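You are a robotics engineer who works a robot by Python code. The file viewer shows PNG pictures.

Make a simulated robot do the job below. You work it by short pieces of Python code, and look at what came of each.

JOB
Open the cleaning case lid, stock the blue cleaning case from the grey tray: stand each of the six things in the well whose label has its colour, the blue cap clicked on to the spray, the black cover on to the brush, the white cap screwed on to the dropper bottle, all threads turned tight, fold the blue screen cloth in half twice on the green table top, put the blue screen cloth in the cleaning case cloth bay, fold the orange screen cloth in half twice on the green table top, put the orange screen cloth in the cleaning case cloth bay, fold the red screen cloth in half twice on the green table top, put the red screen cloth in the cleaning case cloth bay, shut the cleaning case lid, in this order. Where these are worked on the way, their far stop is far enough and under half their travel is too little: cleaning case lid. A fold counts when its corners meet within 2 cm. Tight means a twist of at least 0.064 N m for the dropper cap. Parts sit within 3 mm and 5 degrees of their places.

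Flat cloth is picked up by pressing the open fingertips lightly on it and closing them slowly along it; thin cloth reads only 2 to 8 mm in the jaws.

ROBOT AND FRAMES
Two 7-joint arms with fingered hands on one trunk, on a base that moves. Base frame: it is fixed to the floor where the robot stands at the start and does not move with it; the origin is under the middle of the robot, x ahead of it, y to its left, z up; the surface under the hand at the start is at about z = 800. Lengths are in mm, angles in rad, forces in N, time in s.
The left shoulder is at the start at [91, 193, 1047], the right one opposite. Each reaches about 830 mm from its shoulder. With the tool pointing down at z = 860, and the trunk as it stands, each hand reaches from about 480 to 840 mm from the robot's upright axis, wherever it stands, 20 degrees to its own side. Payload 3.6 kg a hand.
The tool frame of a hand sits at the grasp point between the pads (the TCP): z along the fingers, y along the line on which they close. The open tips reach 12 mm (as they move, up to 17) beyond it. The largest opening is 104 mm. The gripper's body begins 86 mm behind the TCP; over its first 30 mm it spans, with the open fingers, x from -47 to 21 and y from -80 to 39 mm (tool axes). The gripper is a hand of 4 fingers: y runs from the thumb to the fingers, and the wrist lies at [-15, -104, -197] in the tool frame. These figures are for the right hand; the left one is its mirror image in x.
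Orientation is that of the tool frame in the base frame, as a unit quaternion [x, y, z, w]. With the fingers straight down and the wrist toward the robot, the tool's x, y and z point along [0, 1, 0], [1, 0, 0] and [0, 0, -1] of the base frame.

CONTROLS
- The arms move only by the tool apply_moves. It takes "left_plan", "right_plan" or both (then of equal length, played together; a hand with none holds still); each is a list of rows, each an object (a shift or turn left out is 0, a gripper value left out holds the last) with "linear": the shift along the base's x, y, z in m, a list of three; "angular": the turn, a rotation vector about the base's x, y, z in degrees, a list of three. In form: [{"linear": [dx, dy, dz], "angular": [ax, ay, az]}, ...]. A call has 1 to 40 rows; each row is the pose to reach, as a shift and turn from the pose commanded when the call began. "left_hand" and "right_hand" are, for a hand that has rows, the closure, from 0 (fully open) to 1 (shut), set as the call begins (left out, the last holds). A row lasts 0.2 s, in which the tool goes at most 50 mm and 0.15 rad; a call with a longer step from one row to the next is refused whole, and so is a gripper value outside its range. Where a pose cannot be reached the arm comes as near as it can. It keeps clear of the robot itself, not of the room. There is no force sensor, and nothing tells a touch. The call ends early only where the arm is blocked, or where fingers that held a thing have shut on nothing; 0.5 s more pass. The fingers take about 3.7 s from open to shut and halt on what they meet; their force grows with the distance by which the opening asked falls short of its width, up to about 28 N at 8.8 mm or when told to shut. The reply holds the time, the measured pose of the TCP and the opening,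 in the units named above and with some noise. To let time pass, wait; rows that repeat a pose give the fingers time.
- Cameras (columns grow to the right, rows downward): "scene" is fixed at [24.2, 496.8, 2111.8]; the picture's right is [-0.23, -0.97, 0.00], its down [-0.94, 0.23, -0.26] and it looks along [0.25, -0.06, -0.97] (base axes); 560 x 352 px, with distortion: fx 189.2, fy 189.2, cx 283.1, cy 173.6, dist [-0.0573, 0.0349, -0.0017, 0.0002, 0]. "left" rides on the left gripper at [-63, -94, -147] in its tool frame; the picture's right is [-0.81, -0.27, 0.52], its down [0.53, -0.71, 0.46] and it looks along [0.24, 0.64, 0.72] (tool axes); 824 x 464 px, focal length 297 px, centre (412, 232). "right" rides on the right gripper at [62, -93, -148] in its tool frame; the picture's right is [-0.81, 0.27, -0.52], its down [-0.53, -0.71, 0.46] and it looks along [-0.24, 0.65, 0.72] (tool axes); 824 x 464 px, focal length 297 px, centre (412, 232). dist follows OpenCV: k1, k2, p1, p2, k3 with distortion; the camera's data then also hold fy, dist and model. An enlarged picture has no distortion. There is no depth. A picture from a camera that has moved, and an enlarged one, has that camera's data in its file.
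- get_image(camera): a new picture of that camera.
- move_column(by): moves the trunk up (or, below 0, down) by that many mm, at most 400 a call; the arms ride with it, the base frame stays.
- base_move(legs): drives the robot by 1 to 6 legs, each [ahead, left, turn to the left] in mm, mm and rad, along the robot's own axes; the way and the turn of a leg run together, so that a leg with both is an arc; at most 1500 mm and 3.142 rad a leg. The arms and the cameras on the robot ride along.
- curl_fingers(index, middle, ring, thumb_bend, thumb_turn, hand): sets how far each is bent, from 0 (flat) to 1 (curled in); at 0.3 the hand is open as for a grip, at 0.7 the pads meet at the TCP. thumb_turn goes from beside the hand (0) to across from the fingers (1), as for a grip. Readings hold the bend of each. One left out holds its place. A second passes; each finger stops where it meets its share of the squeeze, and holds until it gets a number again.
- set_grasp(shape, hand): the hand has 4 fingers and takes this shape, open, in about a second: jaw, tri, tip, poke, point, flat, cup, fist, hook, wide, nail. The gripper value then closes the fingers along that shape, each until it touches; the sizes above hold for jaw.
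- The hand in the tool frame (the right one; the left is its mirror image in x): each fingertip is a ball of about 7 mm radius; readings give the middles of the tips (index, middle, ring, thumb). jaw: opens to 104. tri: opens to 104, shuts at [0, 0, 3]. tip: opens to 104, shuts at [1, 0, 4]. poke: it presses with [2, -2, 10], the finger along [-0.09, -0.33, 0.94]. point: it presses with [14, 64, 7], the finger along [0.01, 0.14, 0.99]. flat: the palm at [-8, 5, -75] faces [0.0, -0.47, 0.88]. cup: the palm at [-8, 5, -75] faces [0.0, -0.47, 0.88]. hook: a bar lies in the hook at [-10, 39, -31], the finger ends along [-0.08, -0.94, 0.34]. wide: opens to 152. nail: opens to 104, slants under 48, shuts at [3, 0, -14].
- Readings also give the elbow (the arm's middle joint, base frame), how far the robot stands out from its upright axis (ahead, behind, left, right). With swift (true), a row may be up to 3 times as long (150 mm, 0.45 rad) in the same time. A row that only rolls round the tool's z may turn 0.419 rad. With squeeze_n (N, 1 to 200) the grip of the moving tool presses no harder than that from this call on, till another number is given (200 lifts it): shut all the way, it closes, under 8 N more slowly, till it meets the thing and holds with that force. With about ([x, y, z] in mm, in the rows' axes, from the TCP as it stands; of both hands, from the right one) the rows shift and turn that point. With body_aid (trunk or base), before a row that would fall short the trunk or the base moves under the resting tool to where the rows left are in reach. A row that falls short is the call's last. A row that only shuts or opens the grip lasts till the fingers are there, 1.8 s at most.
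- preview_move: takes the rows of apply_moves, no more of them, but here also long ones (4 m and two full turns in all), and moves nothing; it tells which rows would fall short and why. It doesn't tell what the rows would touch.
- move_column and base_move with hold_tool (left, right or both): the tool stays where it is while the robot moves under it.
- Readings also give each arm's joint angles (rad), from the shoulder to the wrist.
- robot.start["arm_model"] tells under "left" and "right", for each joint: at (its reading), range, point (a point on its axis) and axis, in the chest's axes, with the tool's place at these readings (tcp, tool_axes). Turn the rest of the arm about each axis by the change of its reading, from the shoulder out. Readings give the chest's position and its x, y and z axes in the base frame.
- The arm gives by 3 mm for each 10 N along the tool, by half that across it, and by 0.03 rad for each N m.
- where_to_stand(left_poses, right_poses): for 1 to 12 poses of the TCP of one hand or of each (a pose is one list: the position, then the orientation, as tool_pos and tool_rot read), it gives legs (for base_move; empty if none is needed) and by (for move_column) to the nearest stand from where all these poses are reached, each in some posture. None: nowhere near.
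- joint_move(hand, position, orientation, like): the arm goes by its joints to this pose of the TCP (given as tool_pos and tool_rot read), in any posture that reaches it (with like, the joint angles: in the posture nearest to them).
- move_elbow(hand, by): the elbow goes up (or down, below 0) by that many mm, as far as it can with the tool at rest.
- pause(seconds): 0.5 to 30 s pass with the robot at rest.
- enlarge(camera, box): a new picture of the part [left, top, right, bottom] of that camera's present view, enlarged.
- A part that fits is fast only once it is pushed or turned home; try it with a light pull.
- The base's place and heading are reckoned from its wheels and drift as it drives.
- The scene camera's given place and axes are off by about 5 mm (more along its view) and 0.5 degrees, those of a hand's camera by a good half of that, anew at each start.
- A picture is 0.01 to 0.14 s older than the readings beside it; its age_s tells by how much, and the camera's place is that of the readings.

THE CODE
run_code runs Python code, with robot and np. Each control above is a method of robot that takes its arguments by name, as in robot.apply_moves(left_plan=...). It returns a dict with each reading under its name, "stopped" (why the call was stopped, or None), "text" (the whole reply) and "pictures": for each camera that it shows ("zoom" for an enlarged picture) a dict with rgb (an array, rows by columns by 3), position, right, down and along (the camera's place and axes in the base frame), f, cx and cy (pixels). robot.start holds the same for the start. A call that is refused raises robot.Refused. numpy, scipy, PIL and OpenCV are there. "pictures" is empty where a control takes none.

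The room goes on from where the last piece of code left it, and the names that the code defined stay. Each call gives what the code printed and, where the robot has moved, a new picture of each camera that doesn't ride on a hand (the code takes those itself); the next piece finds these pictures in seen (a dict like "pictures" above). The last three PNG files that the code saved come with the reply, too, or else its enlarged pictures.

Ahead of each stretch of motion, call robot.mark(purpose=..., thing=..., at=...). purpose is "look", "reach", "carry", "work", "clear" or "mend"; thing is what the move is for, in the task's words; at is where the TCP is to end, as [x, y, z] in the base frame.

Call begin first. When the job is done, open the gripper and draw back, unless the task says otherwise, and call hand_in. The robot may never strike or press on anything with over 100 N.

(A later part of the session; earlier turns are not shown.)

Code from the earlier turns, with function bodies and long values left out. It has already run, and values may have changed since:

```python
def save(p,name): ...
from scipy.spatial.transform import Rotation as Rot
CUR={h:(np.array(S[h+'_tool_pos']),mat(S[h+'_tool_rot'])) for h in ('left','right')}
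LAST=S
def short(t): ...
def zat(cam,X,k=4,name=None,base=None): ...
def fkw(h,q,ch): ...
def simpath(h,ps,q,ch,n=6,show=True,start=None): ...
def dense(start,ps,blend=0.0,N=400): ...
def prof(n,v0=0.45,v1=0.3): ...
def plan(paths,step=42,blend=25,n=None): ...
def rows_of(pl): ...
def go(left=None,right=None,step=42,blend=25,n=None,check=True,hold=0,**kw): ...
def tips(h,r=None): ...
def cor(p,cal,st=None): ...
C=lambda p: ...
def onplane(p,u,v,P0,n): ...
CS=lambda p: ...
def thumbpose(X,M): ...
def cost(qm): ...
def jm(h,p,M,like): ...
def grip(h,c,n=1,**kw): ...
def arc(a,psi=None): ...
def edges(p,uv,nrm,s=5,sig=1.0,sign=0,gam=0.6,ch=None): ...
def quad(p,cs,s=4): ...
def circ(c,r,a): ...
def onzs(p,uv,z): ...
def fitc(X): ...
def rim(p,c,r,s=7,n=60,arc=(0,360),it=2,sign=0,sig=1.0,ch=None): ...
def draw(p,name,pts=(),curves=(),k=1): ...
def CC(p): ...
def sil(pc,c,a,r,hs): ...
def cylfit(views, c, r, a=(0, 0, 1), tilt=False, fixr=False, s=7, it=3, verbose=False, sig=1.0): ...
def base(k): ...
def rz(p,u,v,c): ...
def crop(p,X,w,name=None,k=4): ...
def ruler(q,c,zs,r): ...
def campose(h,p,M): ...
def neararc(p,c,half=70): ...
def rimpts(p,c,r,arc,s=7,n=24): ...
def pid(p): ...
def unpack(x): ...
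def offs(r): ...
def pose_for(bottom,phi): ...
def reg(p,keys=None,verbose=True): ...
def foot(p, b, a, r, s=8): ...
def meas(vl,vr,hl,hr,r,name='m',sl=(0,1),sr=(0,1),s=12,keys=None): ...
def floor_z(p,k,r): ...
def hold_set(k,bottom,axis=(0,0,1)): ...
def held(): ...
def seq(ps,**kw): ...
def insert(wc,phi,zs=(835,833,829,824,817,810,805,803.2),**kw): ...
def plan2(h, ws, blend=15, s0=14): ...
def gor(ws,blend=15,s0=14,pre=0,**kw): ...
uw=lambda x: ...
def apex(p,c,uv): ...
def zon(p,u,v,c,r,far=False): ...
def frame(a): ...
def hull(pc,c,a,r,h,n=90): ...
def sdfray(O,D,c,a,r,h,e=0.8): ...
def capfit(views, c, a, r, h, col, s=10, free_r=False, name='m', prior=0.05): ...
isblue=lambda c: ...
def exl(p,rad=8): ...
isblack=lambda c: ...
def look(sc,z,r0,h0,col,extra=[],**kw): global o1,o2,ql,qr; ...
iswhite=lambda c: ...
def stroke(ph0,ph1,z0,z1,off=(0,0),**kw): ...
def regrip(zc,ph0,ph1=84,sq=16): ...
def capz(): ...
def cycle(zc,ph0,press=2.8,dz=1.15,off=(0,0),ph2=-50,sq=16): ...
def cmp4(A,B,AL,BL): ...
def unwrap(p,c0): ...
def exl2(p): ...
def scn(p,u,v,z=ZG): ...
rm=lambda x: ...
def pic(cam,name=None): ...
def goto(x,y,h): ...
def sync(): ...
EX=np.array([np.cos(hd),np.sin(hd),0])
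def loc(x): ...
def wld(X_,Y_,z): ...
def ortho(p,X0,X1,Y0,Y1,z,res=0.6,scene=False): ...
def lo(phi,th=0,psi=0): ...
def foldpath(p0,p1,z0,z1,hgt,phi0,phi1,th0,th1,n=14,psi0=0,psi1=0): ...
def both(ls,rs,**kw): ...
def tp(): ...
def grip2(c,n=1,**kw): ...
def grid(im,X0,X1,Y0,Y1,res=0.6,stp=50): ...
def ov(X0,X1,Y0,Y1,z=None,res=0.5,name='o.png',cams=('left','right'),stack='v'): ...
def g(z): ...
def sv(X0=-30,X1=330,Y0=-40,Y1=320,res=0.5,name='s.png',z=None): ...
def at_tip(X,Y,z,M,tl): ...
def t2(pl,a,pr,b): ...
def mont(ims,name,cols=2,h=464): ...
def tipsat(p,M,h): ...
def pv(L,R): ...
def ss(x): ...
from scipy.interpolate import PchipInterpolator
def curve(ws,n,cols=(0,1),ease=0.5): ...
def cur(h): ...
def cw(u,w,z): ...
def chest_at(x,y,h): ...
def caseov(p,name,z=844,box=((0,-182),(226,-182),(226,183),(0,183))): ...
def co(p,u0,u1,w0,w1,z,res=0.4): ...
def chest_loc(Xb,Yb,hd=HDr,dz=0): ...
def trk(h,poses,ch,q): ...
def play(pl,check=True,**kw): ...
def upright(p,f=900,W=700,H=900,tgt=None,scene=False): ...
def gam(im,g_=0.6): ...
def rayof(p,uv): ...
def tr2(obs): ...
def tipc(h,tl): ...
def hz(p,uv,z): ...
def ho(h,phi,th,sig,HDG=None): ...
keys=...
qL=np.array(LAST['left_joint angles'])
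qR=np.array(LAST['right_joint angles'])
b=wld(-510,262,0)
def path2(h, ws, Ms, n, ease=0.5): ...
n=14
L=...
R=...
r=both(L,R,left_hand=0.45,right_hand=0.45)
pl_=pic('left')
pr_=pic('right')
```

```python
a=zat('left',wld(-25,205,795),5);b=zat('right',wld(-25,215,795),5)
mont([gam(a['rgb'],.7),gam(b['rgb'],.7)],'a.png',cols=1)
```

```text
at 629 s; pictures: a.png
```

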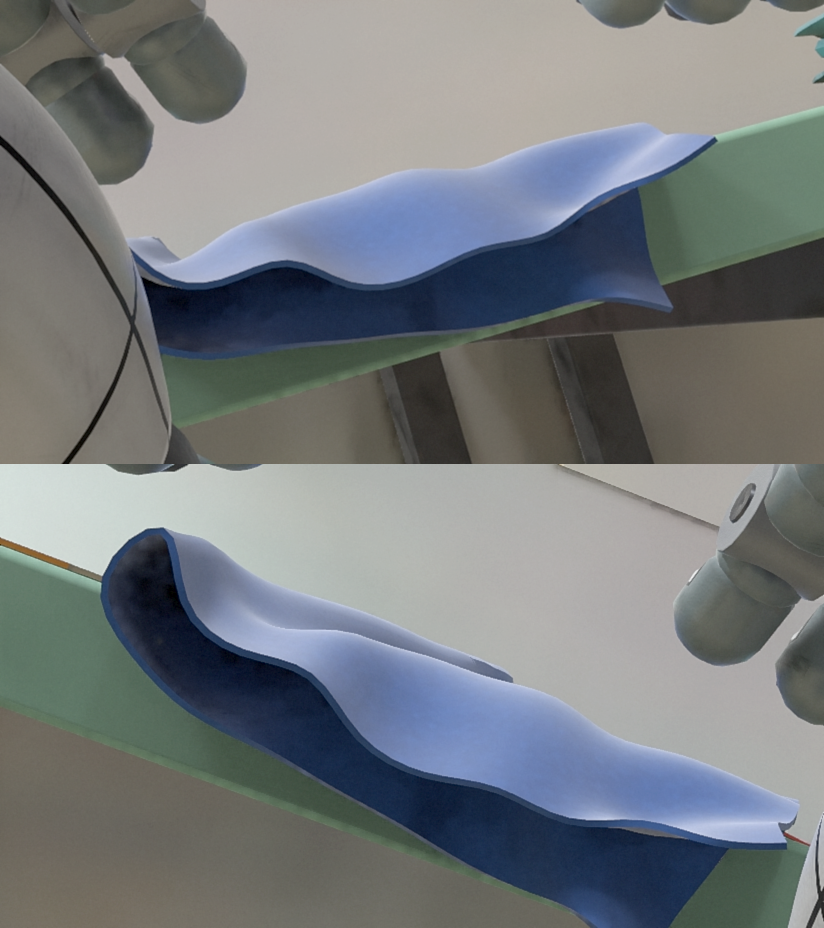

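```python
b2=zat('right',wld(-25,170,785),5);save(b2,'b.png')
print('top corner',tr2([(C(a),(715,140)),(C(b),(786,847-464))]))
print('wave',tr2([(C(a),(290,264)),(C(b),(305,672-464))]))
def onX(p,uv,X):
    o,d=rayof(p,uv);t=(X-loc(o)[0])/(d@EX);x=o+d*t;return np.r_[loc(x),x[2]].round(1)
for X in (-22,-30): print('bot corner',onX(C(a),(671,308),X),'crest',onX(C(b),(103,590-464),X),onX(C(b),(160,528-464),X),'bottom',onX(C(b),(200,718-464),X))
print('table top/bottom',onX(C(a),(780,118),-3),onX(C(a),(780,245),-3))
```

```text
top corner (array([-37.3, 153.2, 797.9]), array([0.4, 0.4]))
wave (array([-33.1, 230.4, 797.1]), array([0.2, 0.2]))
bot corner [-22.  162.8 772.4] crest [-22.  265.9 797.7] [-22.  261.7 809.9] bottom [-22.  244.3 784.5]
bot corner [-30.  167.  773.2] crest [-30.  263.5 797.8] [-30.  259.5 809.5] bottom [-30.  242.7 785. ]
table top/bottom [ -3.  117.2 799.4] [ -3.  126.4 776. ]
at 629 s; pictures: b.png
```

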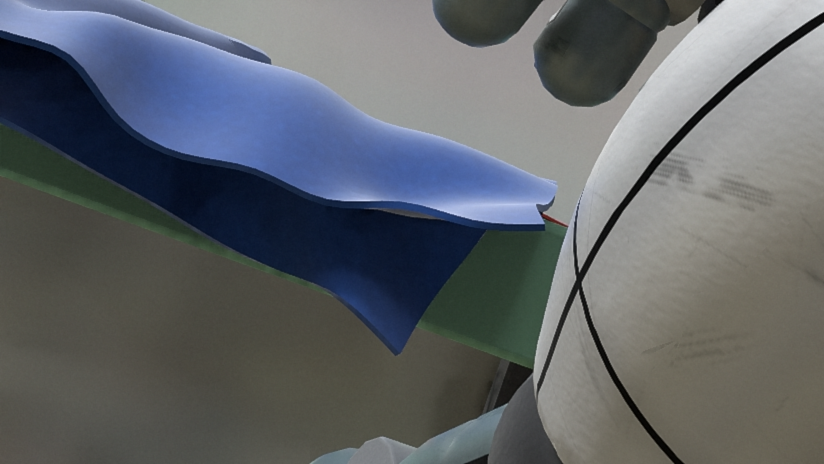

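```python
print('bot corner',tr2([(C(a),(671,308)),(C(b2),(398,353))]))
print('bot side at',tr2([(C(a),(650,250)),(C(b2),(445,285))]), onX(C(a),(637,190),-8),onX(C(b2),(487,232),-8))
print('bot edge',tr2([(C(a),(607,298)),(C(b2),(328,292))]))
print('top corner',tr2([(C(a),(715,140)),(C(b2),(544,228))]))
```

```text
bot corner (array([-29.4, 166.7, 772.6]), array([0.5, 0.5]))
bot side at (array([-19.9, 162.1, 783.2]), array([0.3, 0.3])) [ -8.  154.5 793.5] [ -8.  156.8 793.4]
bot edge (array([-35.5, 180.4, 777.9]), array([0.3, 0.3]))
top corner (array([-37.4, 153.2, 797.9]), array([0.4, 0.4]))
at 629 s; pictures: none, as the robot has not moved
```

```python
robot.mark(purpose='reach',thing='blue screen cloth',at=wld(-18,175,802).tolist())
ML=ho('left',-5,60,30);MR=ho('right',-5,60,20)
L=path2('left',[(-45,250,797),(-10,247,797)],[ML,ML],6);R=path2('right',[(-45,174,791),(-10,175,791)],[MR,MR],6)
r=both(L,R);tp()
a=zat('left',wld(-25,215,795),3.5);b=zat('right',wld(-25,205,795),3.5)
mont([gam(a['rgb'],.7),gam(b['rgb'],.7)],'b.png',cols=1)
L=path2('left',[(-15.5,247,802)],[ML],4);R=path2('right',[(-17.5,175,802)],[MR],4)
L+=[L[-1]]*8;R+=[R[-1]]*8
r=both(L,R,left_hand=1.0,right_hand=1.0,squeeze_n=14);tp()
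print(r['left_fingertips'],r['right_fingertips'])
a=zat('left',wld(-25,215,795),3.5);b=zat('right',wld(-25,205,795),3.5)
mont([gam(a['rgb'],.7),gam(b['rgb'],.7)],'a.png',cols=1)
for h in ('left','right'): e=r[h+'_elbow'];print(h,loc(e),e[2],r[h+'_joint angles'])
```

```text
left at [147.4 375.9 797. ] err [-0.08  0.14  0.  ] ang [ 0.05 -0.18  0.11] open 55.1 t 630.8
right at [219.2 364.9 790.6] err [ 0.61  0.4  -0.4 ] ang [-0.18  0.2  -0.16] open 56.4 t 630.8
left [[8.1, 239.0, 827.6], [16.7, 251.7, 823.8], [-25.3, 246.8, 765.4]]
right [[11.0, 180.2, 820.7], [14.2, 163.3, 817.3], [-25.5, 177.2, 757.4]]
left at [146.6 369.7 803.9] err [-0.02 -0.63  1.9 ] ang [ 0.35 -0.12  0.11] open 0.0 t 633.7
right at [217.9 357.2 805.4] err [0.48 0.11 3.4 ] ang [ 0.4  -0.04 -0.23] open 0.0 t 633.7
left [[-12.8, 238.2, 809.6], [-1.5, 252.6, 808.8], [-16.0, 244.8, 795.8]]
right [[-14.8, 184.2, 806.5], [-6.5, 165.5, 806.6], [-17.5, 174.6, 796.4]]
[[-6.9, 6.9, 4.8], [10.9, 11.2, 5.1], [28.0, 11.6, -0.1], [0.3, -6.9, 4.7]] [[9.0, 1.8, 4.2], [-10.8, 6.8, 6.2], [-27.5, 5.9, 0.0], [-1.4, -7.9, 4.0]]
left [-466.96  442.4 ] 881.0 [0.278, -0.024, -0.215, 1.531, -0.663, 0.468, 0.853]
right [-493.53   22.07] 887.0 [0.22, 0.19, -0.346, 1.663, 0.511, 0.377, -0.239]
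at 634 s; pictures: scene, b.png, a.png
```

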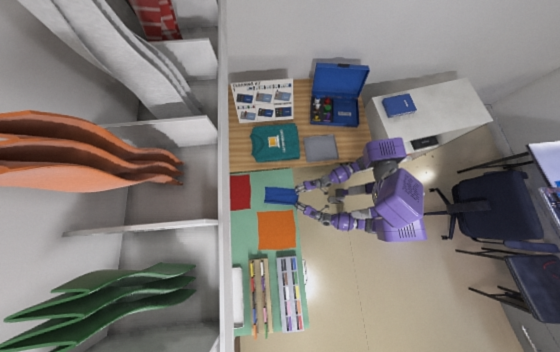

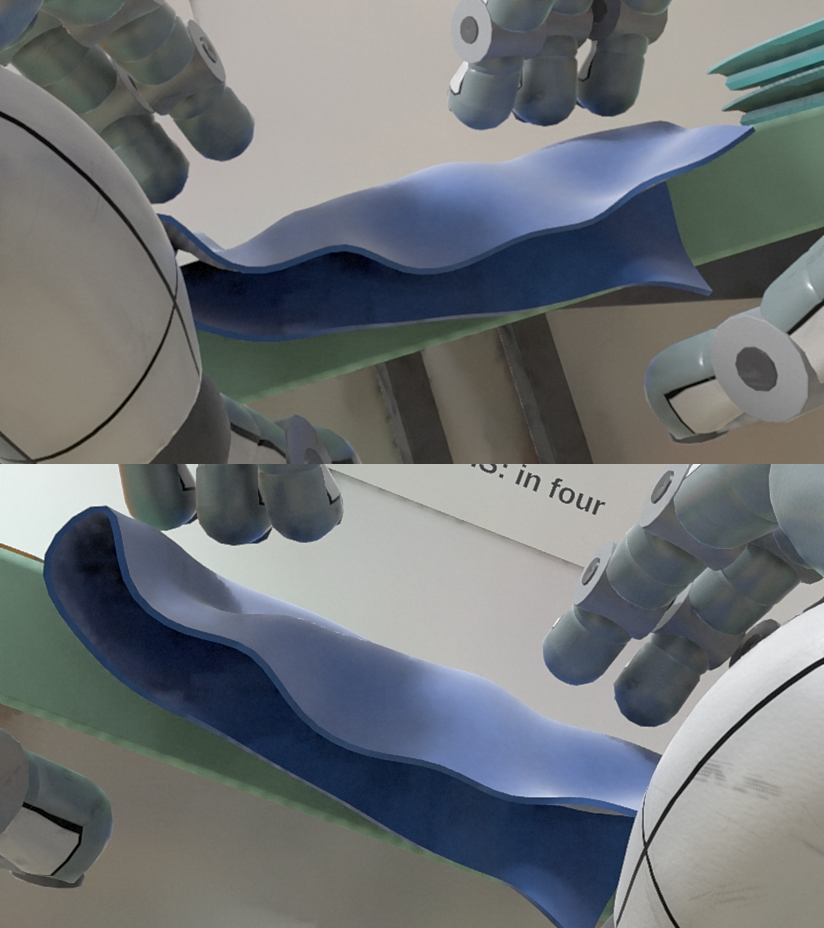

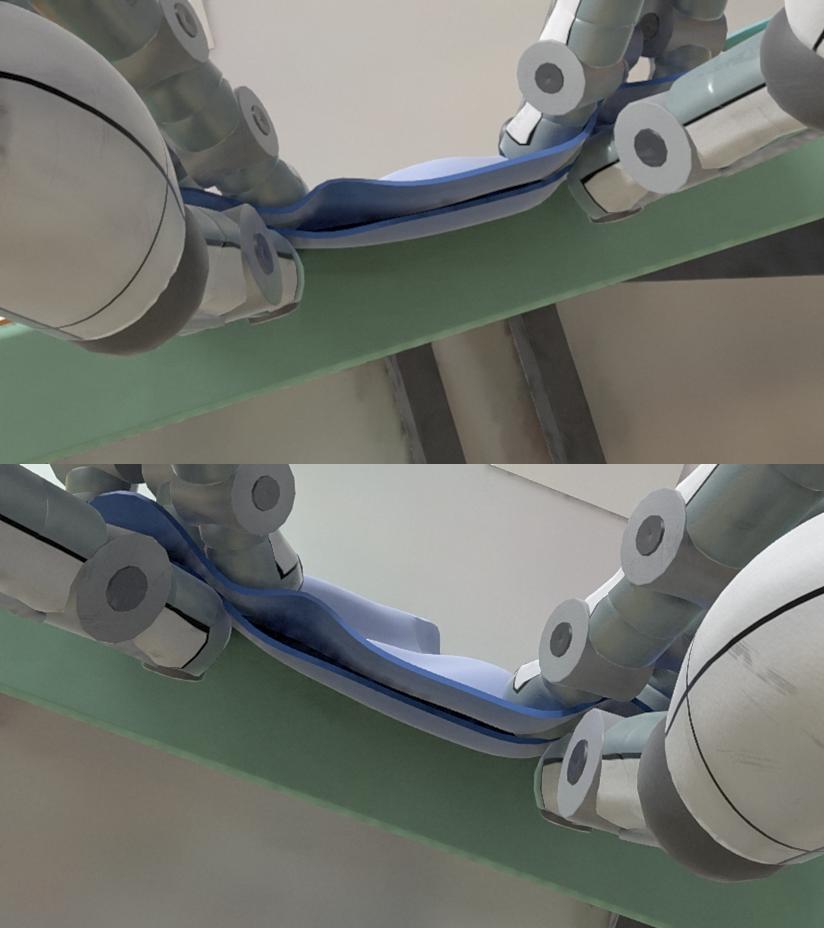

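```python
SL,SR=30,20
def pair(ws,n,sep,skew0,ease=0.5,sl=None,sr=None,fr=None):
    # ws rows: X,Y,z,phi,theta ; the pinch line keeps its place in the turning frame
    Wc=curve(ws,n,cols=(0,1,2),ease=ease);L=[];R=[]
    for X_,Y_,z,ph,th in Wc:
        a=np.radians(ph+skew0);d=np.array([-np.sin(a),np.cos(a)])*sep/2
        L.append((wld(X_+d[0],Y_+d[1],z),ho('left',ph,th,SL if sl is None else sl)));R.append((wld(X_-d[0],Y_-d[1],z),ho('right',ph,th,SR if sr is None else sr)))
    return L,R
robot.mark(purpose='work',thing='blue screen cloth',at=wld(-76,157,905).tolist())
L,R=pair([[-16.5,211,802,-5,60],[-22,210,818,-4.5,57],[-52,201,860,-1,44],[-80,192,905,3,26]],14,72,3.4)
r=both(L,R)
print(r['left_fingertips'],r['right_fingertips'])
for h in ('left','right'): e=r[h+'_elbow'];print(h,loc(e),e[2],r[h+'_joint angles'])
pl_=pic('left');pr_=pic('right')
mont([gam(pl_['rgb'],.7),gam(pr_['rgb'],.7)],'a.png',cols=1)
sv(-100,200,60,330,res=0.4,name='s.png')
P=ov(-30,150,80,300,z=802,res=0.4,name='o.png',stack='h')
```

```text
left at [155.3 299.2 905.2] err [ 0.41 -0.45  0.2 ] ang [0.13 0.11 0.11] open 0.0 t 638.0
right at [227.6 295.9 904.7] err [ 0.79 -0.49 -0.3 ] ang [-0.03  0.01 -0.21] open 0.0 t 638.0
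[[-6.3, 6.8, 5.2], [11.0, 8.0, 4.1], [28.5, 5.3, -0.7], [0.5, -4.9, 2.5]] [[9.0, 1.8, 4.2], [-10.9, 4.8, 5.8], [-27.3, 3.2, -0.9], [-2.0, -7.0, 3.0]]
left [-442.87  514.05] 885.0 [0.365, 0.246, -0.668, 2.332, -0.307, -0.981, 0.925]
right [-499.15   38.39] 885.0 [0.197, 0.112, -0.051, 2.426, 0.361, -1.035, 0.119]
at 638 s; pictures: scene, a.png, s.png, o.png
```

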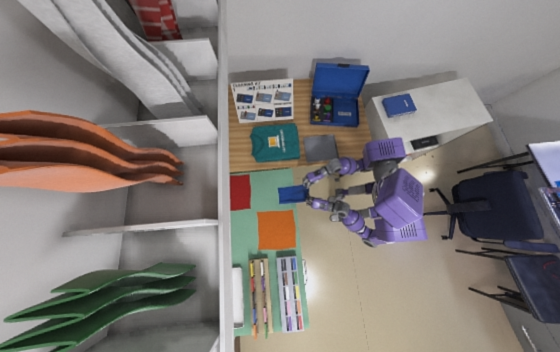

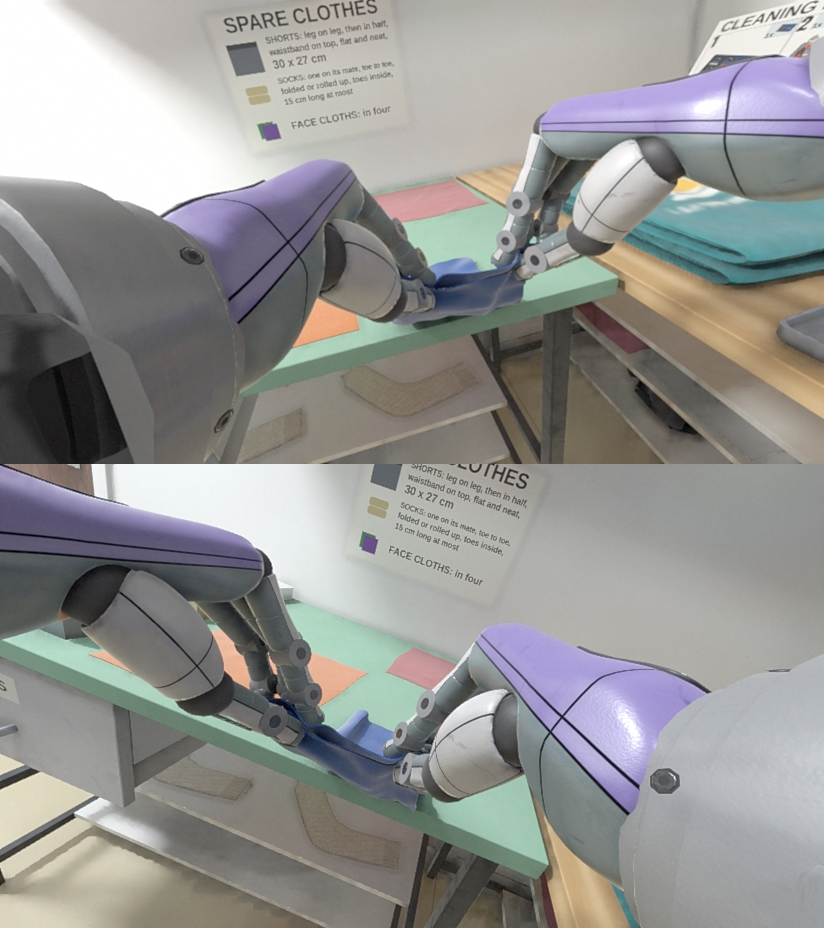

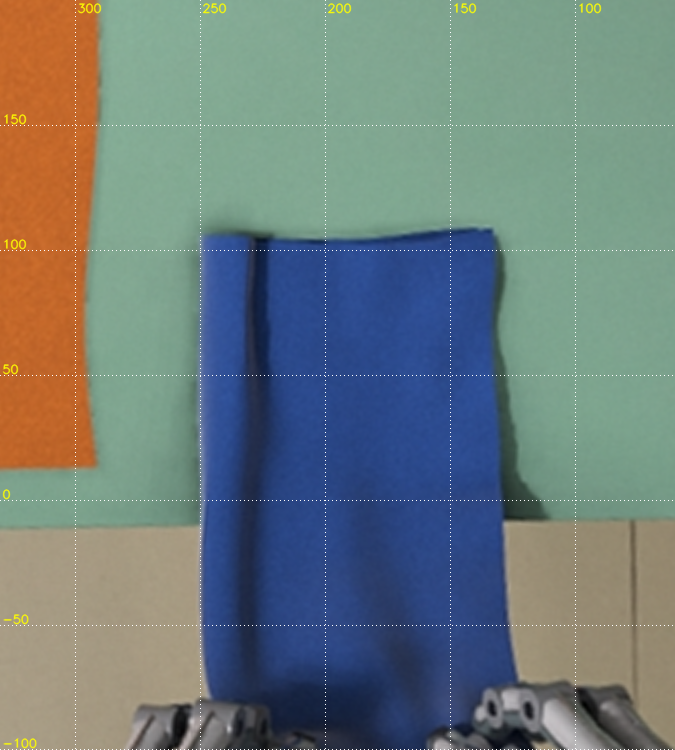

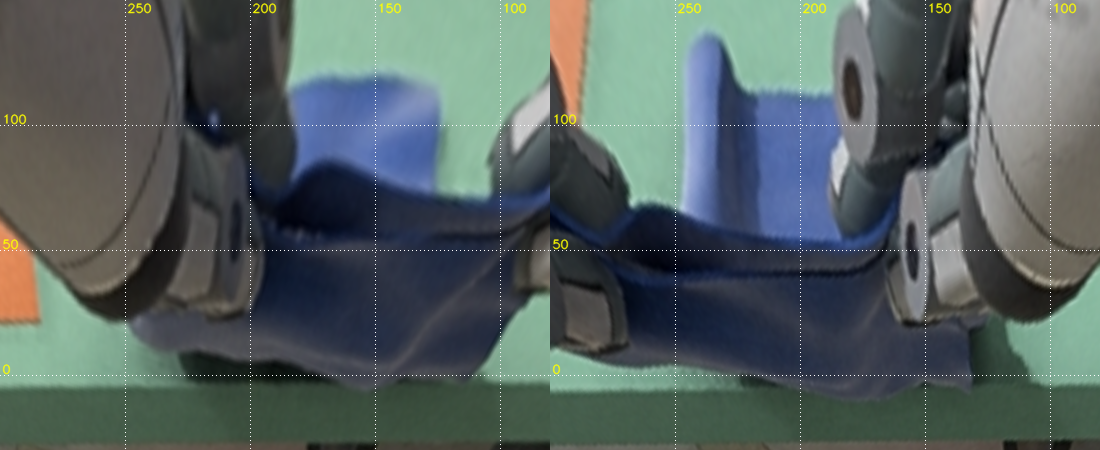

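```python
robot.mark(purpose='work',thing='blue screen cloth',at=wld(70,144,832).tolist())
def pair2(ws,n,sep,ease=0.5,sl=None,sr=None):
    # ws rows: X,Y,z,phi,theta,line angle
    Wc=curve(ws,n,cols=(0,1,2),ease=ease);L=[];R=[]
    for X_,Y_,z,ph,th,al in Wc:
        a=np.radians(al);d=np.array([-np.sin(a),np.cos(a)])*sep/2
        L.append((wld(X_+d[0],Y_+d[1],z),ho('left',ph,th,SL if sl is None else sl)));R.append((wld(X_-d[0],Y_-d[1],z),ho('right',ph,th,SR if sr is None else sr)))
    return L,R
L,R=pair2([[-80,192,905,3,26,6.4],[-96,191,906,3,38,6.4]],3,72)
L2,R2_=pair2([[-96,191,906,3,38,6.4],[-55,188,925,2,22,5],[-10,184,922,0,5,1],[38,182,890,-2,-12,-3],[70,180,834,-3,-22,-6]],19,72)
r=both(L+L2,R+R2_)
print(r['left_fingertips'],r['right_fingertips'])
for h in ('left','right'): e=r[h+'_elbow'];print(h,loc(e),e[2],r[h+'_joint angles'])
pl_=pic('left');pr_=pic('right')
mont([gam(pl_['rgb'],.7),gam(pr_['rgb'],.7)],'a.png',cols=1)
sv(-100,200,60,330,res=0.4,name='s.png')
P=ov(-50,150,80,300,z=802,res=0.4,name='o.png',stack='h')
```

```text
left at [191.8 453.8 834.5] err [0.41 0.19 0.5 ] ang [ 0.19 -0.08  0.06] open 0.0 t 643.1
right at [261.1 435.2 833.5] err [ 0.16  0.22 -0.5 ] ang [0.04 0.11 0.09] open 0.0 t 643.1
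[[-6.3, 6.8, 5.2], [11.0, 8.0, 4.1], [28.5, 5.3, -0.7], [0.5, -4.9, 2.5]] [[9.0, 1.8, 4.2], [-11.1, 5.7, 6.7], [-27.3, 3.2, -0.9], [-3.1, -6.4, 3.6]]
left [-203.75  473.96] 987.0 [1.232, 0.133, -0.656, 1.21, 0.742, -1.306, 0.789]
right [-240.97    6.38] 966.0 [1.107, 0.22, -0.312, 1.354, 0.567, -1.564, 0.503]
at 643 s; pictures: scene, a.png, s.png, o.png
```

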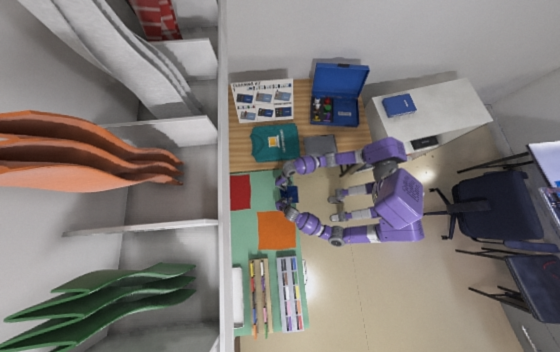

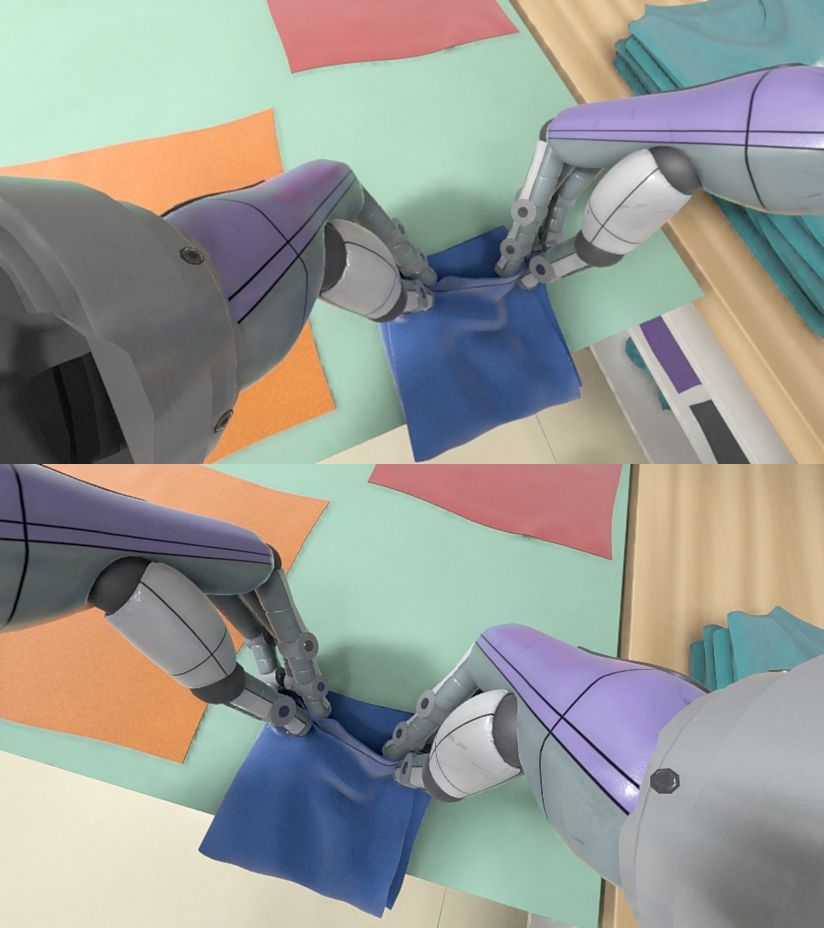

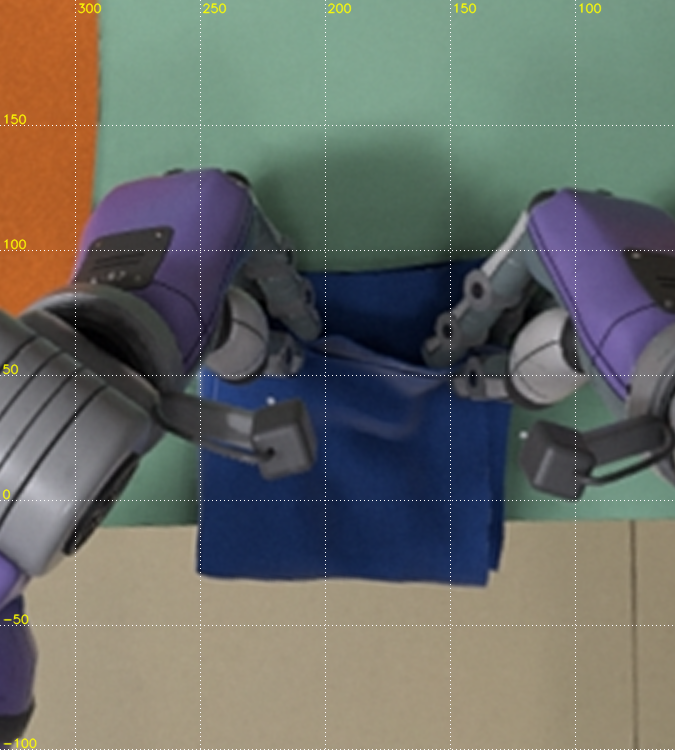

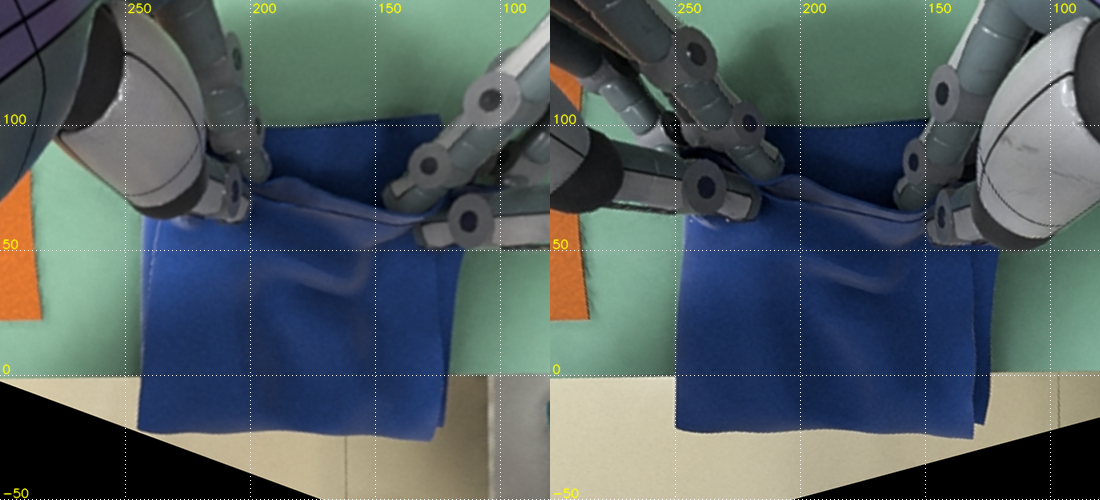

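```python
robot.mark(purpose='clear',thing='blue screen cloth',at=wld(85,144,836).tolist())
L,R=pair2([[70,180,834,-3,-22,-6],[86,180,836,-3,-18,-6]],7,72)
r=both(L,R,left_hand=0.62,right_hand=0.62)
pl_=pic('left');pr_=pic('right')
a=zat('left',wld(80,160,805),2.5);b=zat('right',wld(80,190,805),2.5)
mont([gam(a['rgb'],.7),gam(b['rgb'],.7)],'a.png',cols=1)
P=ov(-50,150,80,300,z=803,res=0.4,name='o.png',stack='h')
```

```text
left at [194.  469.3 836. ] err [ 0.1  -0.12  0.  ] ang [-0.23  0.07 -0.01] open 39.5 t 645.2
right at [264.1 451.  835.7] err [ 0.66  0.22 -0.3 ] ang [-0.32 -0.03  0.03] open 40.0 t 645.2
at 645 s; pictures: scene, a.png, o.png
```

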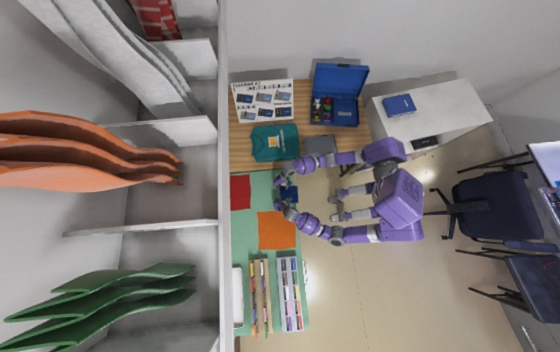

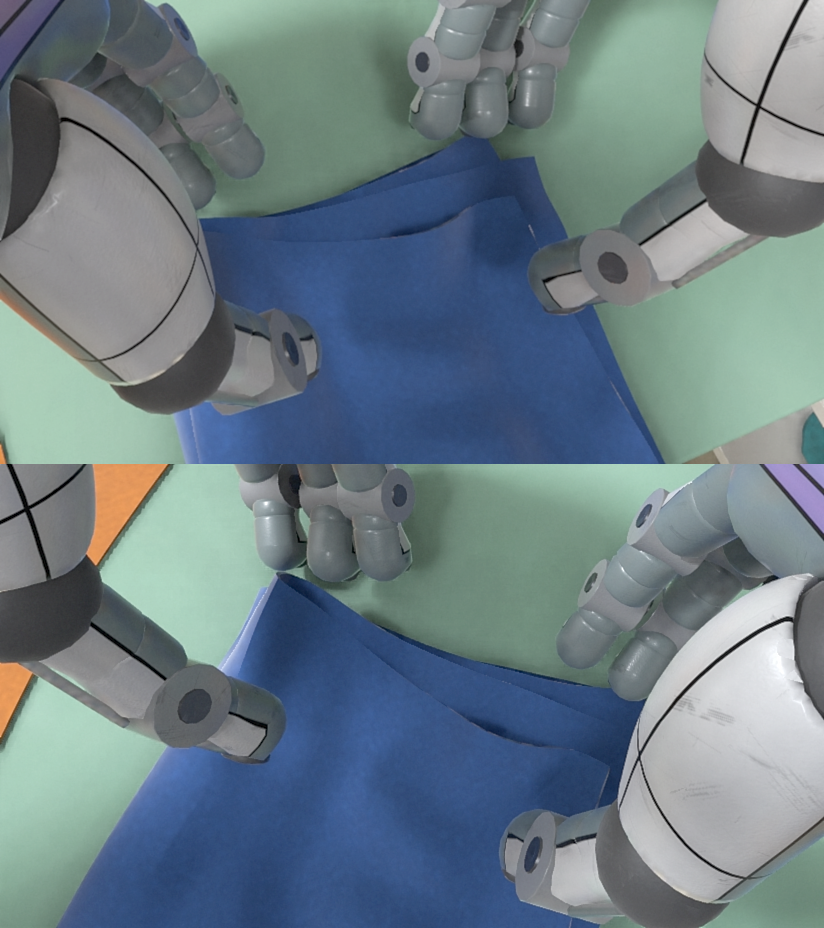

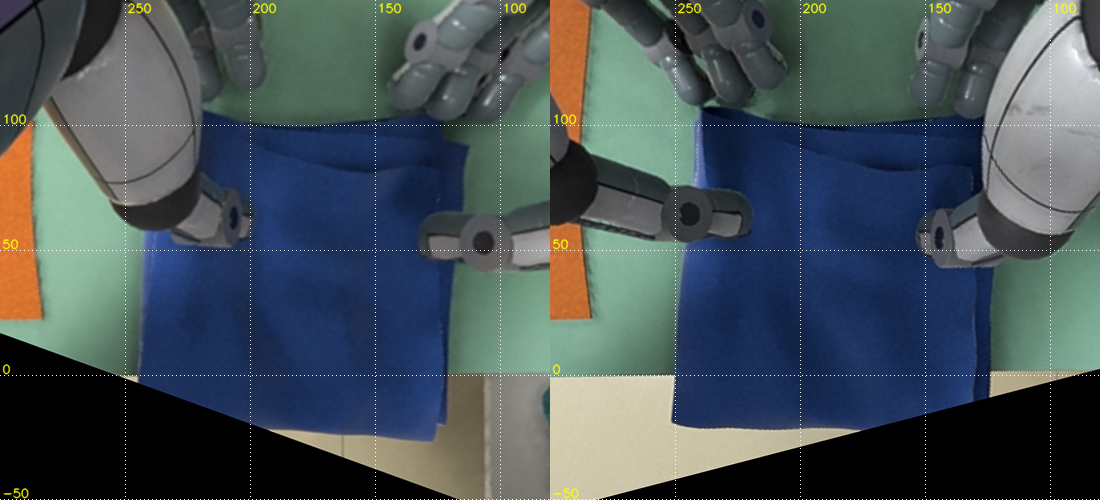

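```python
robot.mark(purpose='work',thing='blue screen cloth',at=wld(100,146,822).tolist())
TR=np.array(LAST['right_fingertips'][3]);print(TR,tipc('right',TR))
MR=ho('right',-3,18,20)
def tcp_for(X,Y,z,M,tl):
    p=at_tip(X,Y,z,M,tl)[0];return np.r_[loc(p),p[2]]
M1=ho('right',-3,0,20)
R=path2('right',[tcp_for(60,143,836,M1,TR),tcp_for(64,143,820,MR,TR)],[M1,MR],7)
R+=[at_tip(64,143,z,MR,TR) for z in (814.5,812.3)]
R+=[at_tip(64+18*t,143+2*t,812.3,MR,TR) for t in (.12,.35,.65,.88,1)]
R+=[at_tip(82,145,z,MR,TR) for z in (816,828,842)]
L=path2('left',[(75,228,865),(10,245,880),(-50,250,860)],[ho('left',-3,0,30),ho('left',0,25,30),ho('left',0,42,30)],len(R))
r=both(L,R);tp()
a=zat('left',wld(90,140,805),3.5);b=zat('right',wld(90,150,805),2.5)
mont([gam(a['rgb'],.7),gam(b['rgb'],.7)],'a.png',cols=1)
P=ov(-50,150,80,300,z=803,res=0.4,name='o.png',stack='h')
```

```text
[ -0.5 -27.6   2.8] [ 55.18 146.1  841.86]
left at [138.4 337.  860.3] err [0.14 0.28 0.3 ] ang [ 0.07 -0.01  0.06] open 39.5 t 649.1
right at [268.7 475.4 852.7] err [ 0.33 -0.   -0.49] ang [0.13 0.02 0.18] open 40.0 t 649.1
left [[-29.0, 242.9, 878.7], [-24.1, 257.4, 871.6], [-68.8, 248.0, 839.5]]
right [[133.7, 148.3, 859.7], [134.5, 132.4, 853.5], [82.1, 144.6, 841.5]]
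at 649 s; pictures: scene, a.png, o.png
```

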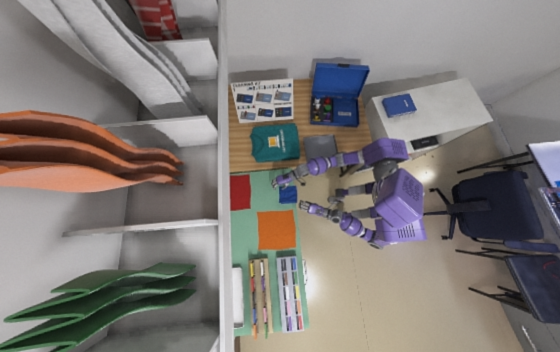

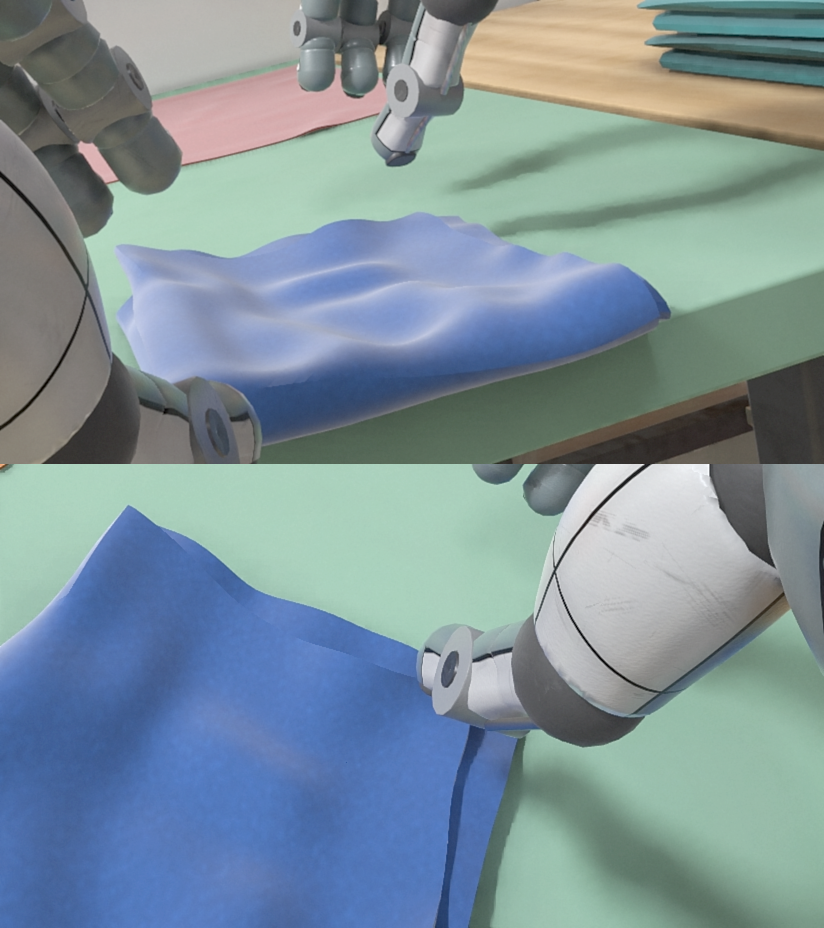

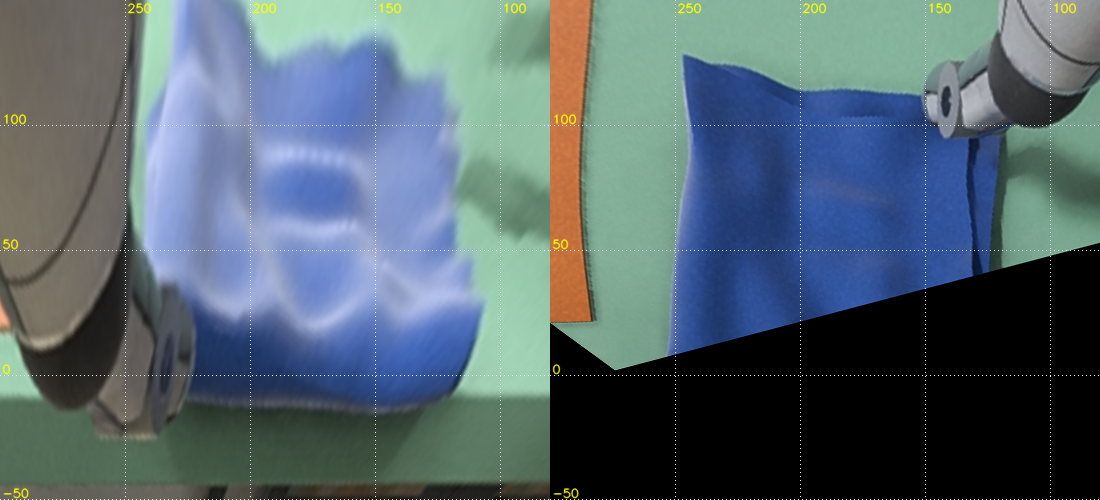

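```python
robot.mark(purpose='reach',thing='blue screen cloth',at=wld(-55,145,800).tolist())
ML=ho('left',0,60,30);MR=ho('right',0,60,20)
n=10
L=path2('left',[(-66,235,825),(-60,222,803)],[ho('left',0,54,30),ML],n)
R=path2('right',[(30,144,872),(-45,143,862),(-66,143,828),(-60,145,803)],[ho('right',0,30,20),ho('right',0,45,20),ho('right',0,56,20),MR],n)
r=both(L,R,left_hand=0.5,right_hand=0.5);tp()
for h in ('left','right'): e=r[h+'_elbow'];print(h,loc(e),e[2],r[h+'_joint angles'])
a=zat('left',wld(-15,180,805),4);b=zat('right',wld(-15,180,805),4)
mont([gam(a['rgb'],.7),gam(b['rgb'],.7)],'a.png',cols=1)
zs=sv(-60,150,90,290,res=0.3,name='s.png',z=805)
```

```text
left at [164.5 322.4 803.2] err [ 0.15 -0.07  0.2 ] ang [-0.14  0.15  0.13] open 49.7 t 653.0
right at [241.3 311.3 802.2] err [ 0.9   0.88 -0.8 ] ang [-0.06  0.05  0.09] open 50.7 t 653.0
left [[-43.1, 215.4, 831.3], [-35.6, 229.0, 827.0], [-75.3, 220.3, 772.8]]
right [[-41.5, 151.6, 830.1], [-36.3, 134.9, 827.5], [-73.7, 144.4, 771.8]]
left [-415.34  551.82] 896.0 [0.471, 0.389, -0.965, 1.623, -1.97, -0.688, 2.492]
right [-532.82    1.67] 899.0 [0.082, 0.248, -0.22, 1.745, 0.042, 0.389, 0.279]
at 653 s; pictures: scene, a.png, s.png
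```

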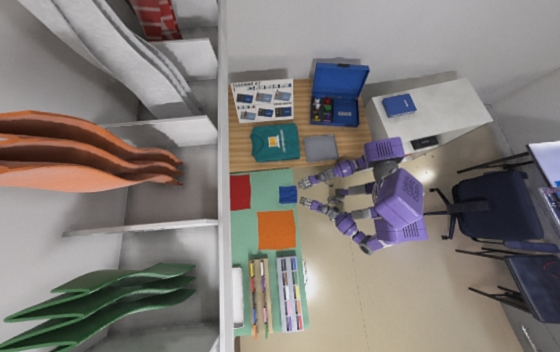

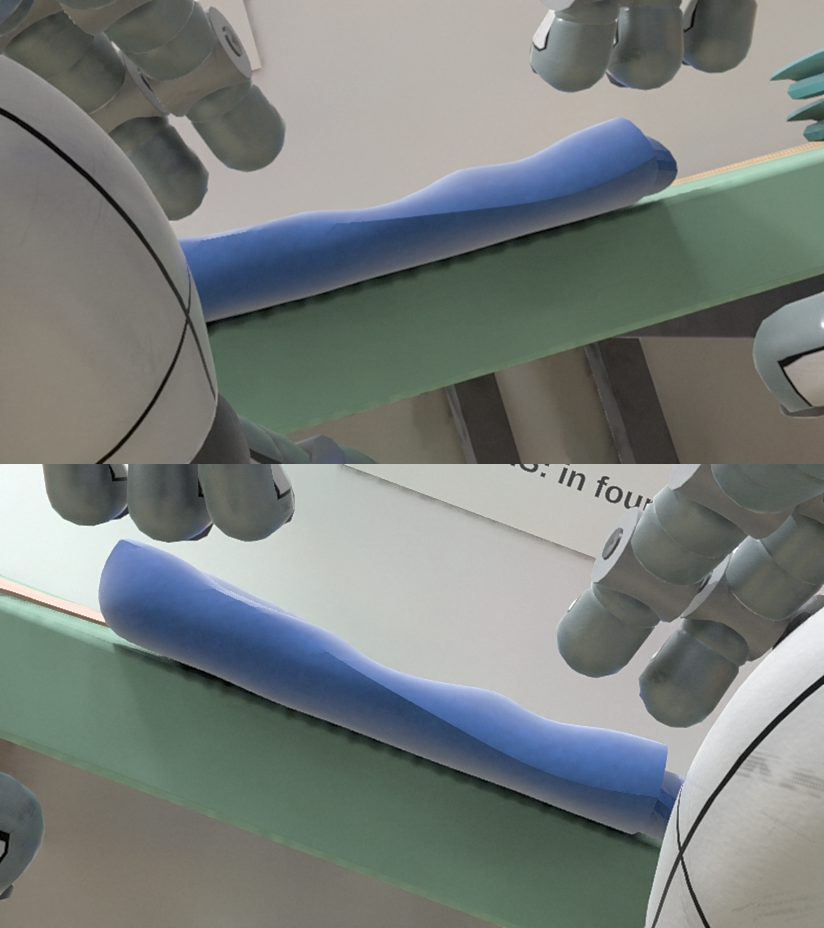

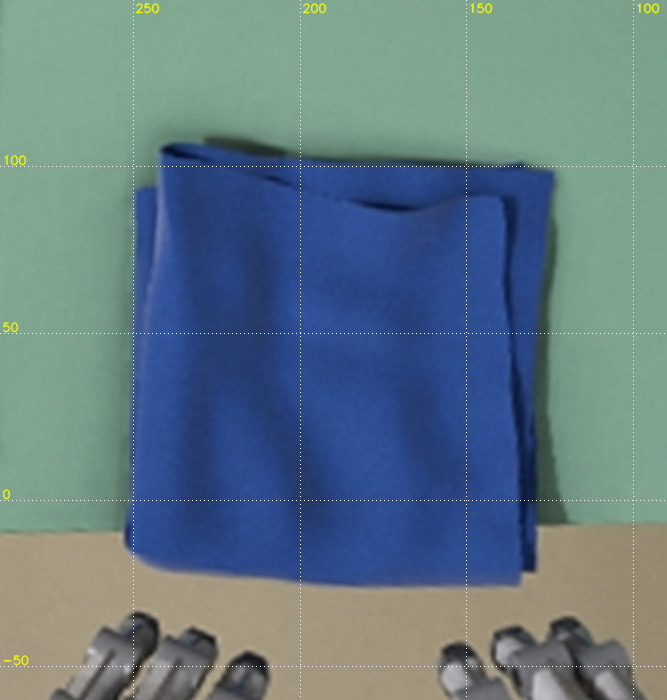

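```python
robot.mark(purpose='reach',thing='blue screen cloth',at=wld(-12.5,145,808.5).tolist())
L=path2('left',[(-30,223,804),(-12.5,223,807)],[ML,ML],5);R=path2('right',[(-30,145,804),(-12.5,145,807)],[MR,MR],5)
r=both(L,R)
L=[(wld(-12.5,223,808.5),ML)]*10;R=[(wld(-12.5,145,808.5),MR)]*10
r=both(L,R,left_hand=1.0,right_hand=1.0,squeeze_n=16);tp()
print(r['left_fingertips'],r['right_fingertips'])
a=zat('left',wld(-12,165,805),4.5);b=zat('right',wld(-12,195,805),4)
mont([gam(a['rgb'],.7),gam(b['rgb'],.7)],'a.png',cols=1)
zs=sv(-60,150,90,290,res=0.3,name='s.png',z=805)
```

```text
left at [170.9 369.7 807.3] err [0.11 0.16 0.3 ] ang [-0.14  0.15  0.13] open 49.7 t 654.6
right at [248.3 358.6 805.9] err [ 0.47  1.26 -1.1 ] ang [-0.06  0.05  0.09] open 50.7 t 654.6
left at [170.9 369.9 810.9] err [0.11 0.36 2.4 ] ang [0.1  0.07 0.17] open 0.0 t 657.1
right at [249.3 358.4 809.5] err [1.47 1.06 1.  ] ang [ 0.21 -0.09  0.1 ] open 0.0 t 657.1
left [[-8.5, 214.6, 815.6], [0.3, 229.0, 811.6], [-13.5, 220.1, 799.6]]
right [[-7.6, 150.6, 812.4], [-1.8, 134.4, 809.3], [-15.0, 144.0, 794.5]]
[[-6.9, 5.9, 4.8], [10.4, 6.8, 6.0], [28.0, 7.3, 1.2], [-0.3, -10.5, 5.3]] [[5.9, 4.3, 4.0], [-11.6, 4.5, 4.6], [-26.9, 0.9, 0.5], [-1.1, -14.9, 4.0]]
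at 658 s; pictures: scene, a.png, s.png
```

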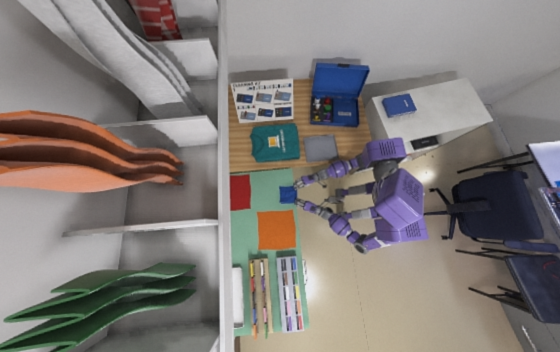

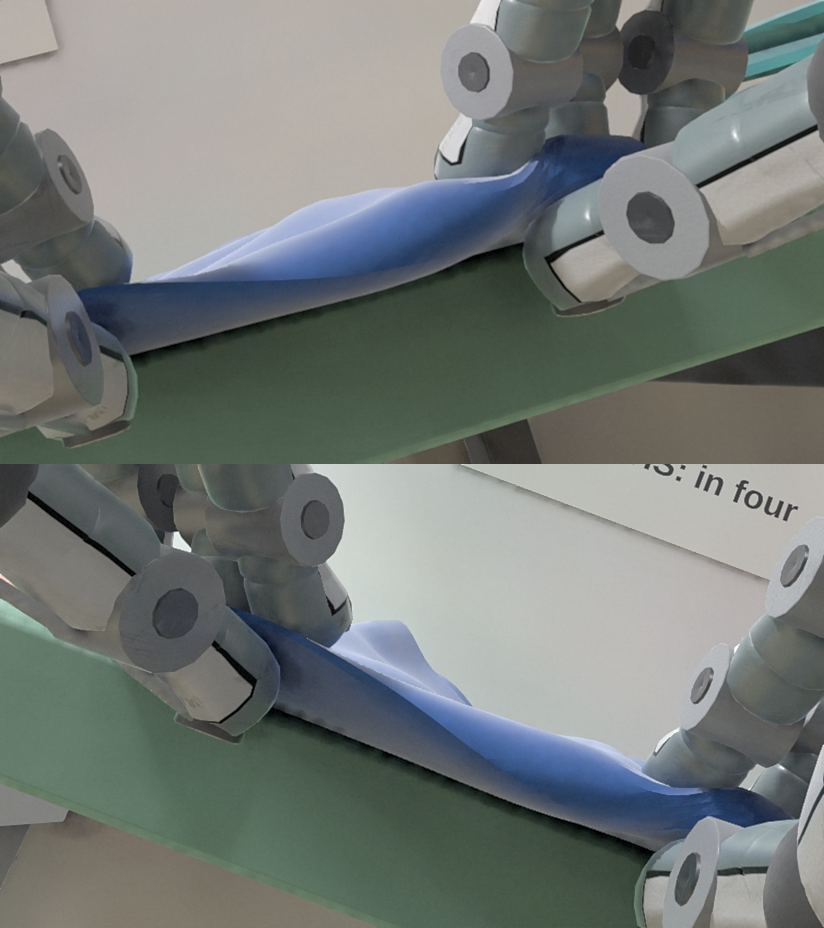

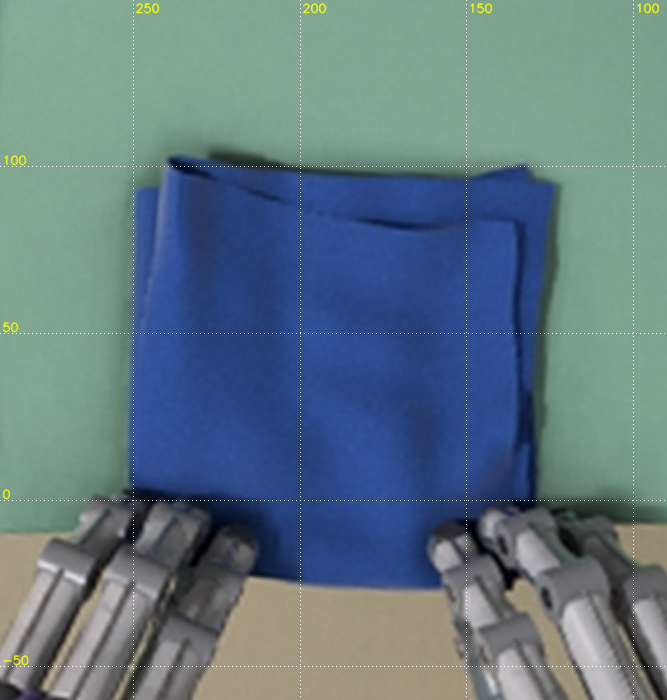

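```python
robot.mark(purpose='carry',thing='blue screen cloth',at=wld(-40,205,975).tolist())
L,R=pair2([[-12.5,184,808.5,0,60,0],[-14,184,828,0,59,0],[-14,190,890,0,54,0],[-24,215,950,0,50,0],[-36,245,975,0,48,0]],14,78)
r=both(L,R)
print(r['left_fingertips'],r['right_fingertips'])
for h in ('left','right'): e=r[h+'_elbow'];print(h,loc(e),e[2],r[h+'_joint angles'])
pl_=pic('left');pr_=pic('right')
mont([gam(pl_['rgb'],.7),gam(pr_['rgb'],.7)],'a.png',cols=1)
```

```text
left at [107.5 356.3 975.1] err [0.64 0.43 0.1 ] ang [ 0.1  -0.14 -0.13] open 0.0 t 661.5
right at [184.5 344.5 974. ] err [ 0.6   0.83 -1.  ] ang [ 0.02  0.02 -0.23] open 0.0 t 661.5
[[-3.3, 8.3, 5.2], [11.3, 8.7, 5.5], [26.9, 3.4, -0.8], [2.3, -6.0, 3.6]] [[5.8, 3.5, 4.8], [-11.1, 4.2, 4.5], [-27.4, -1.4, -0.8], [0.3, -11.0, 3.9]]
left [-381.42  631.1 ] 940.0 [0.583, 0.663, -0.747, 2.335, -0.559, -0.705, 1.398]
right [-475.59   23.89] 885.0 [0.278, 0.183, -0.339, 2.379, -0.108, -0.646, 0.435]
at 662 s; pictures: scene, a.png
```

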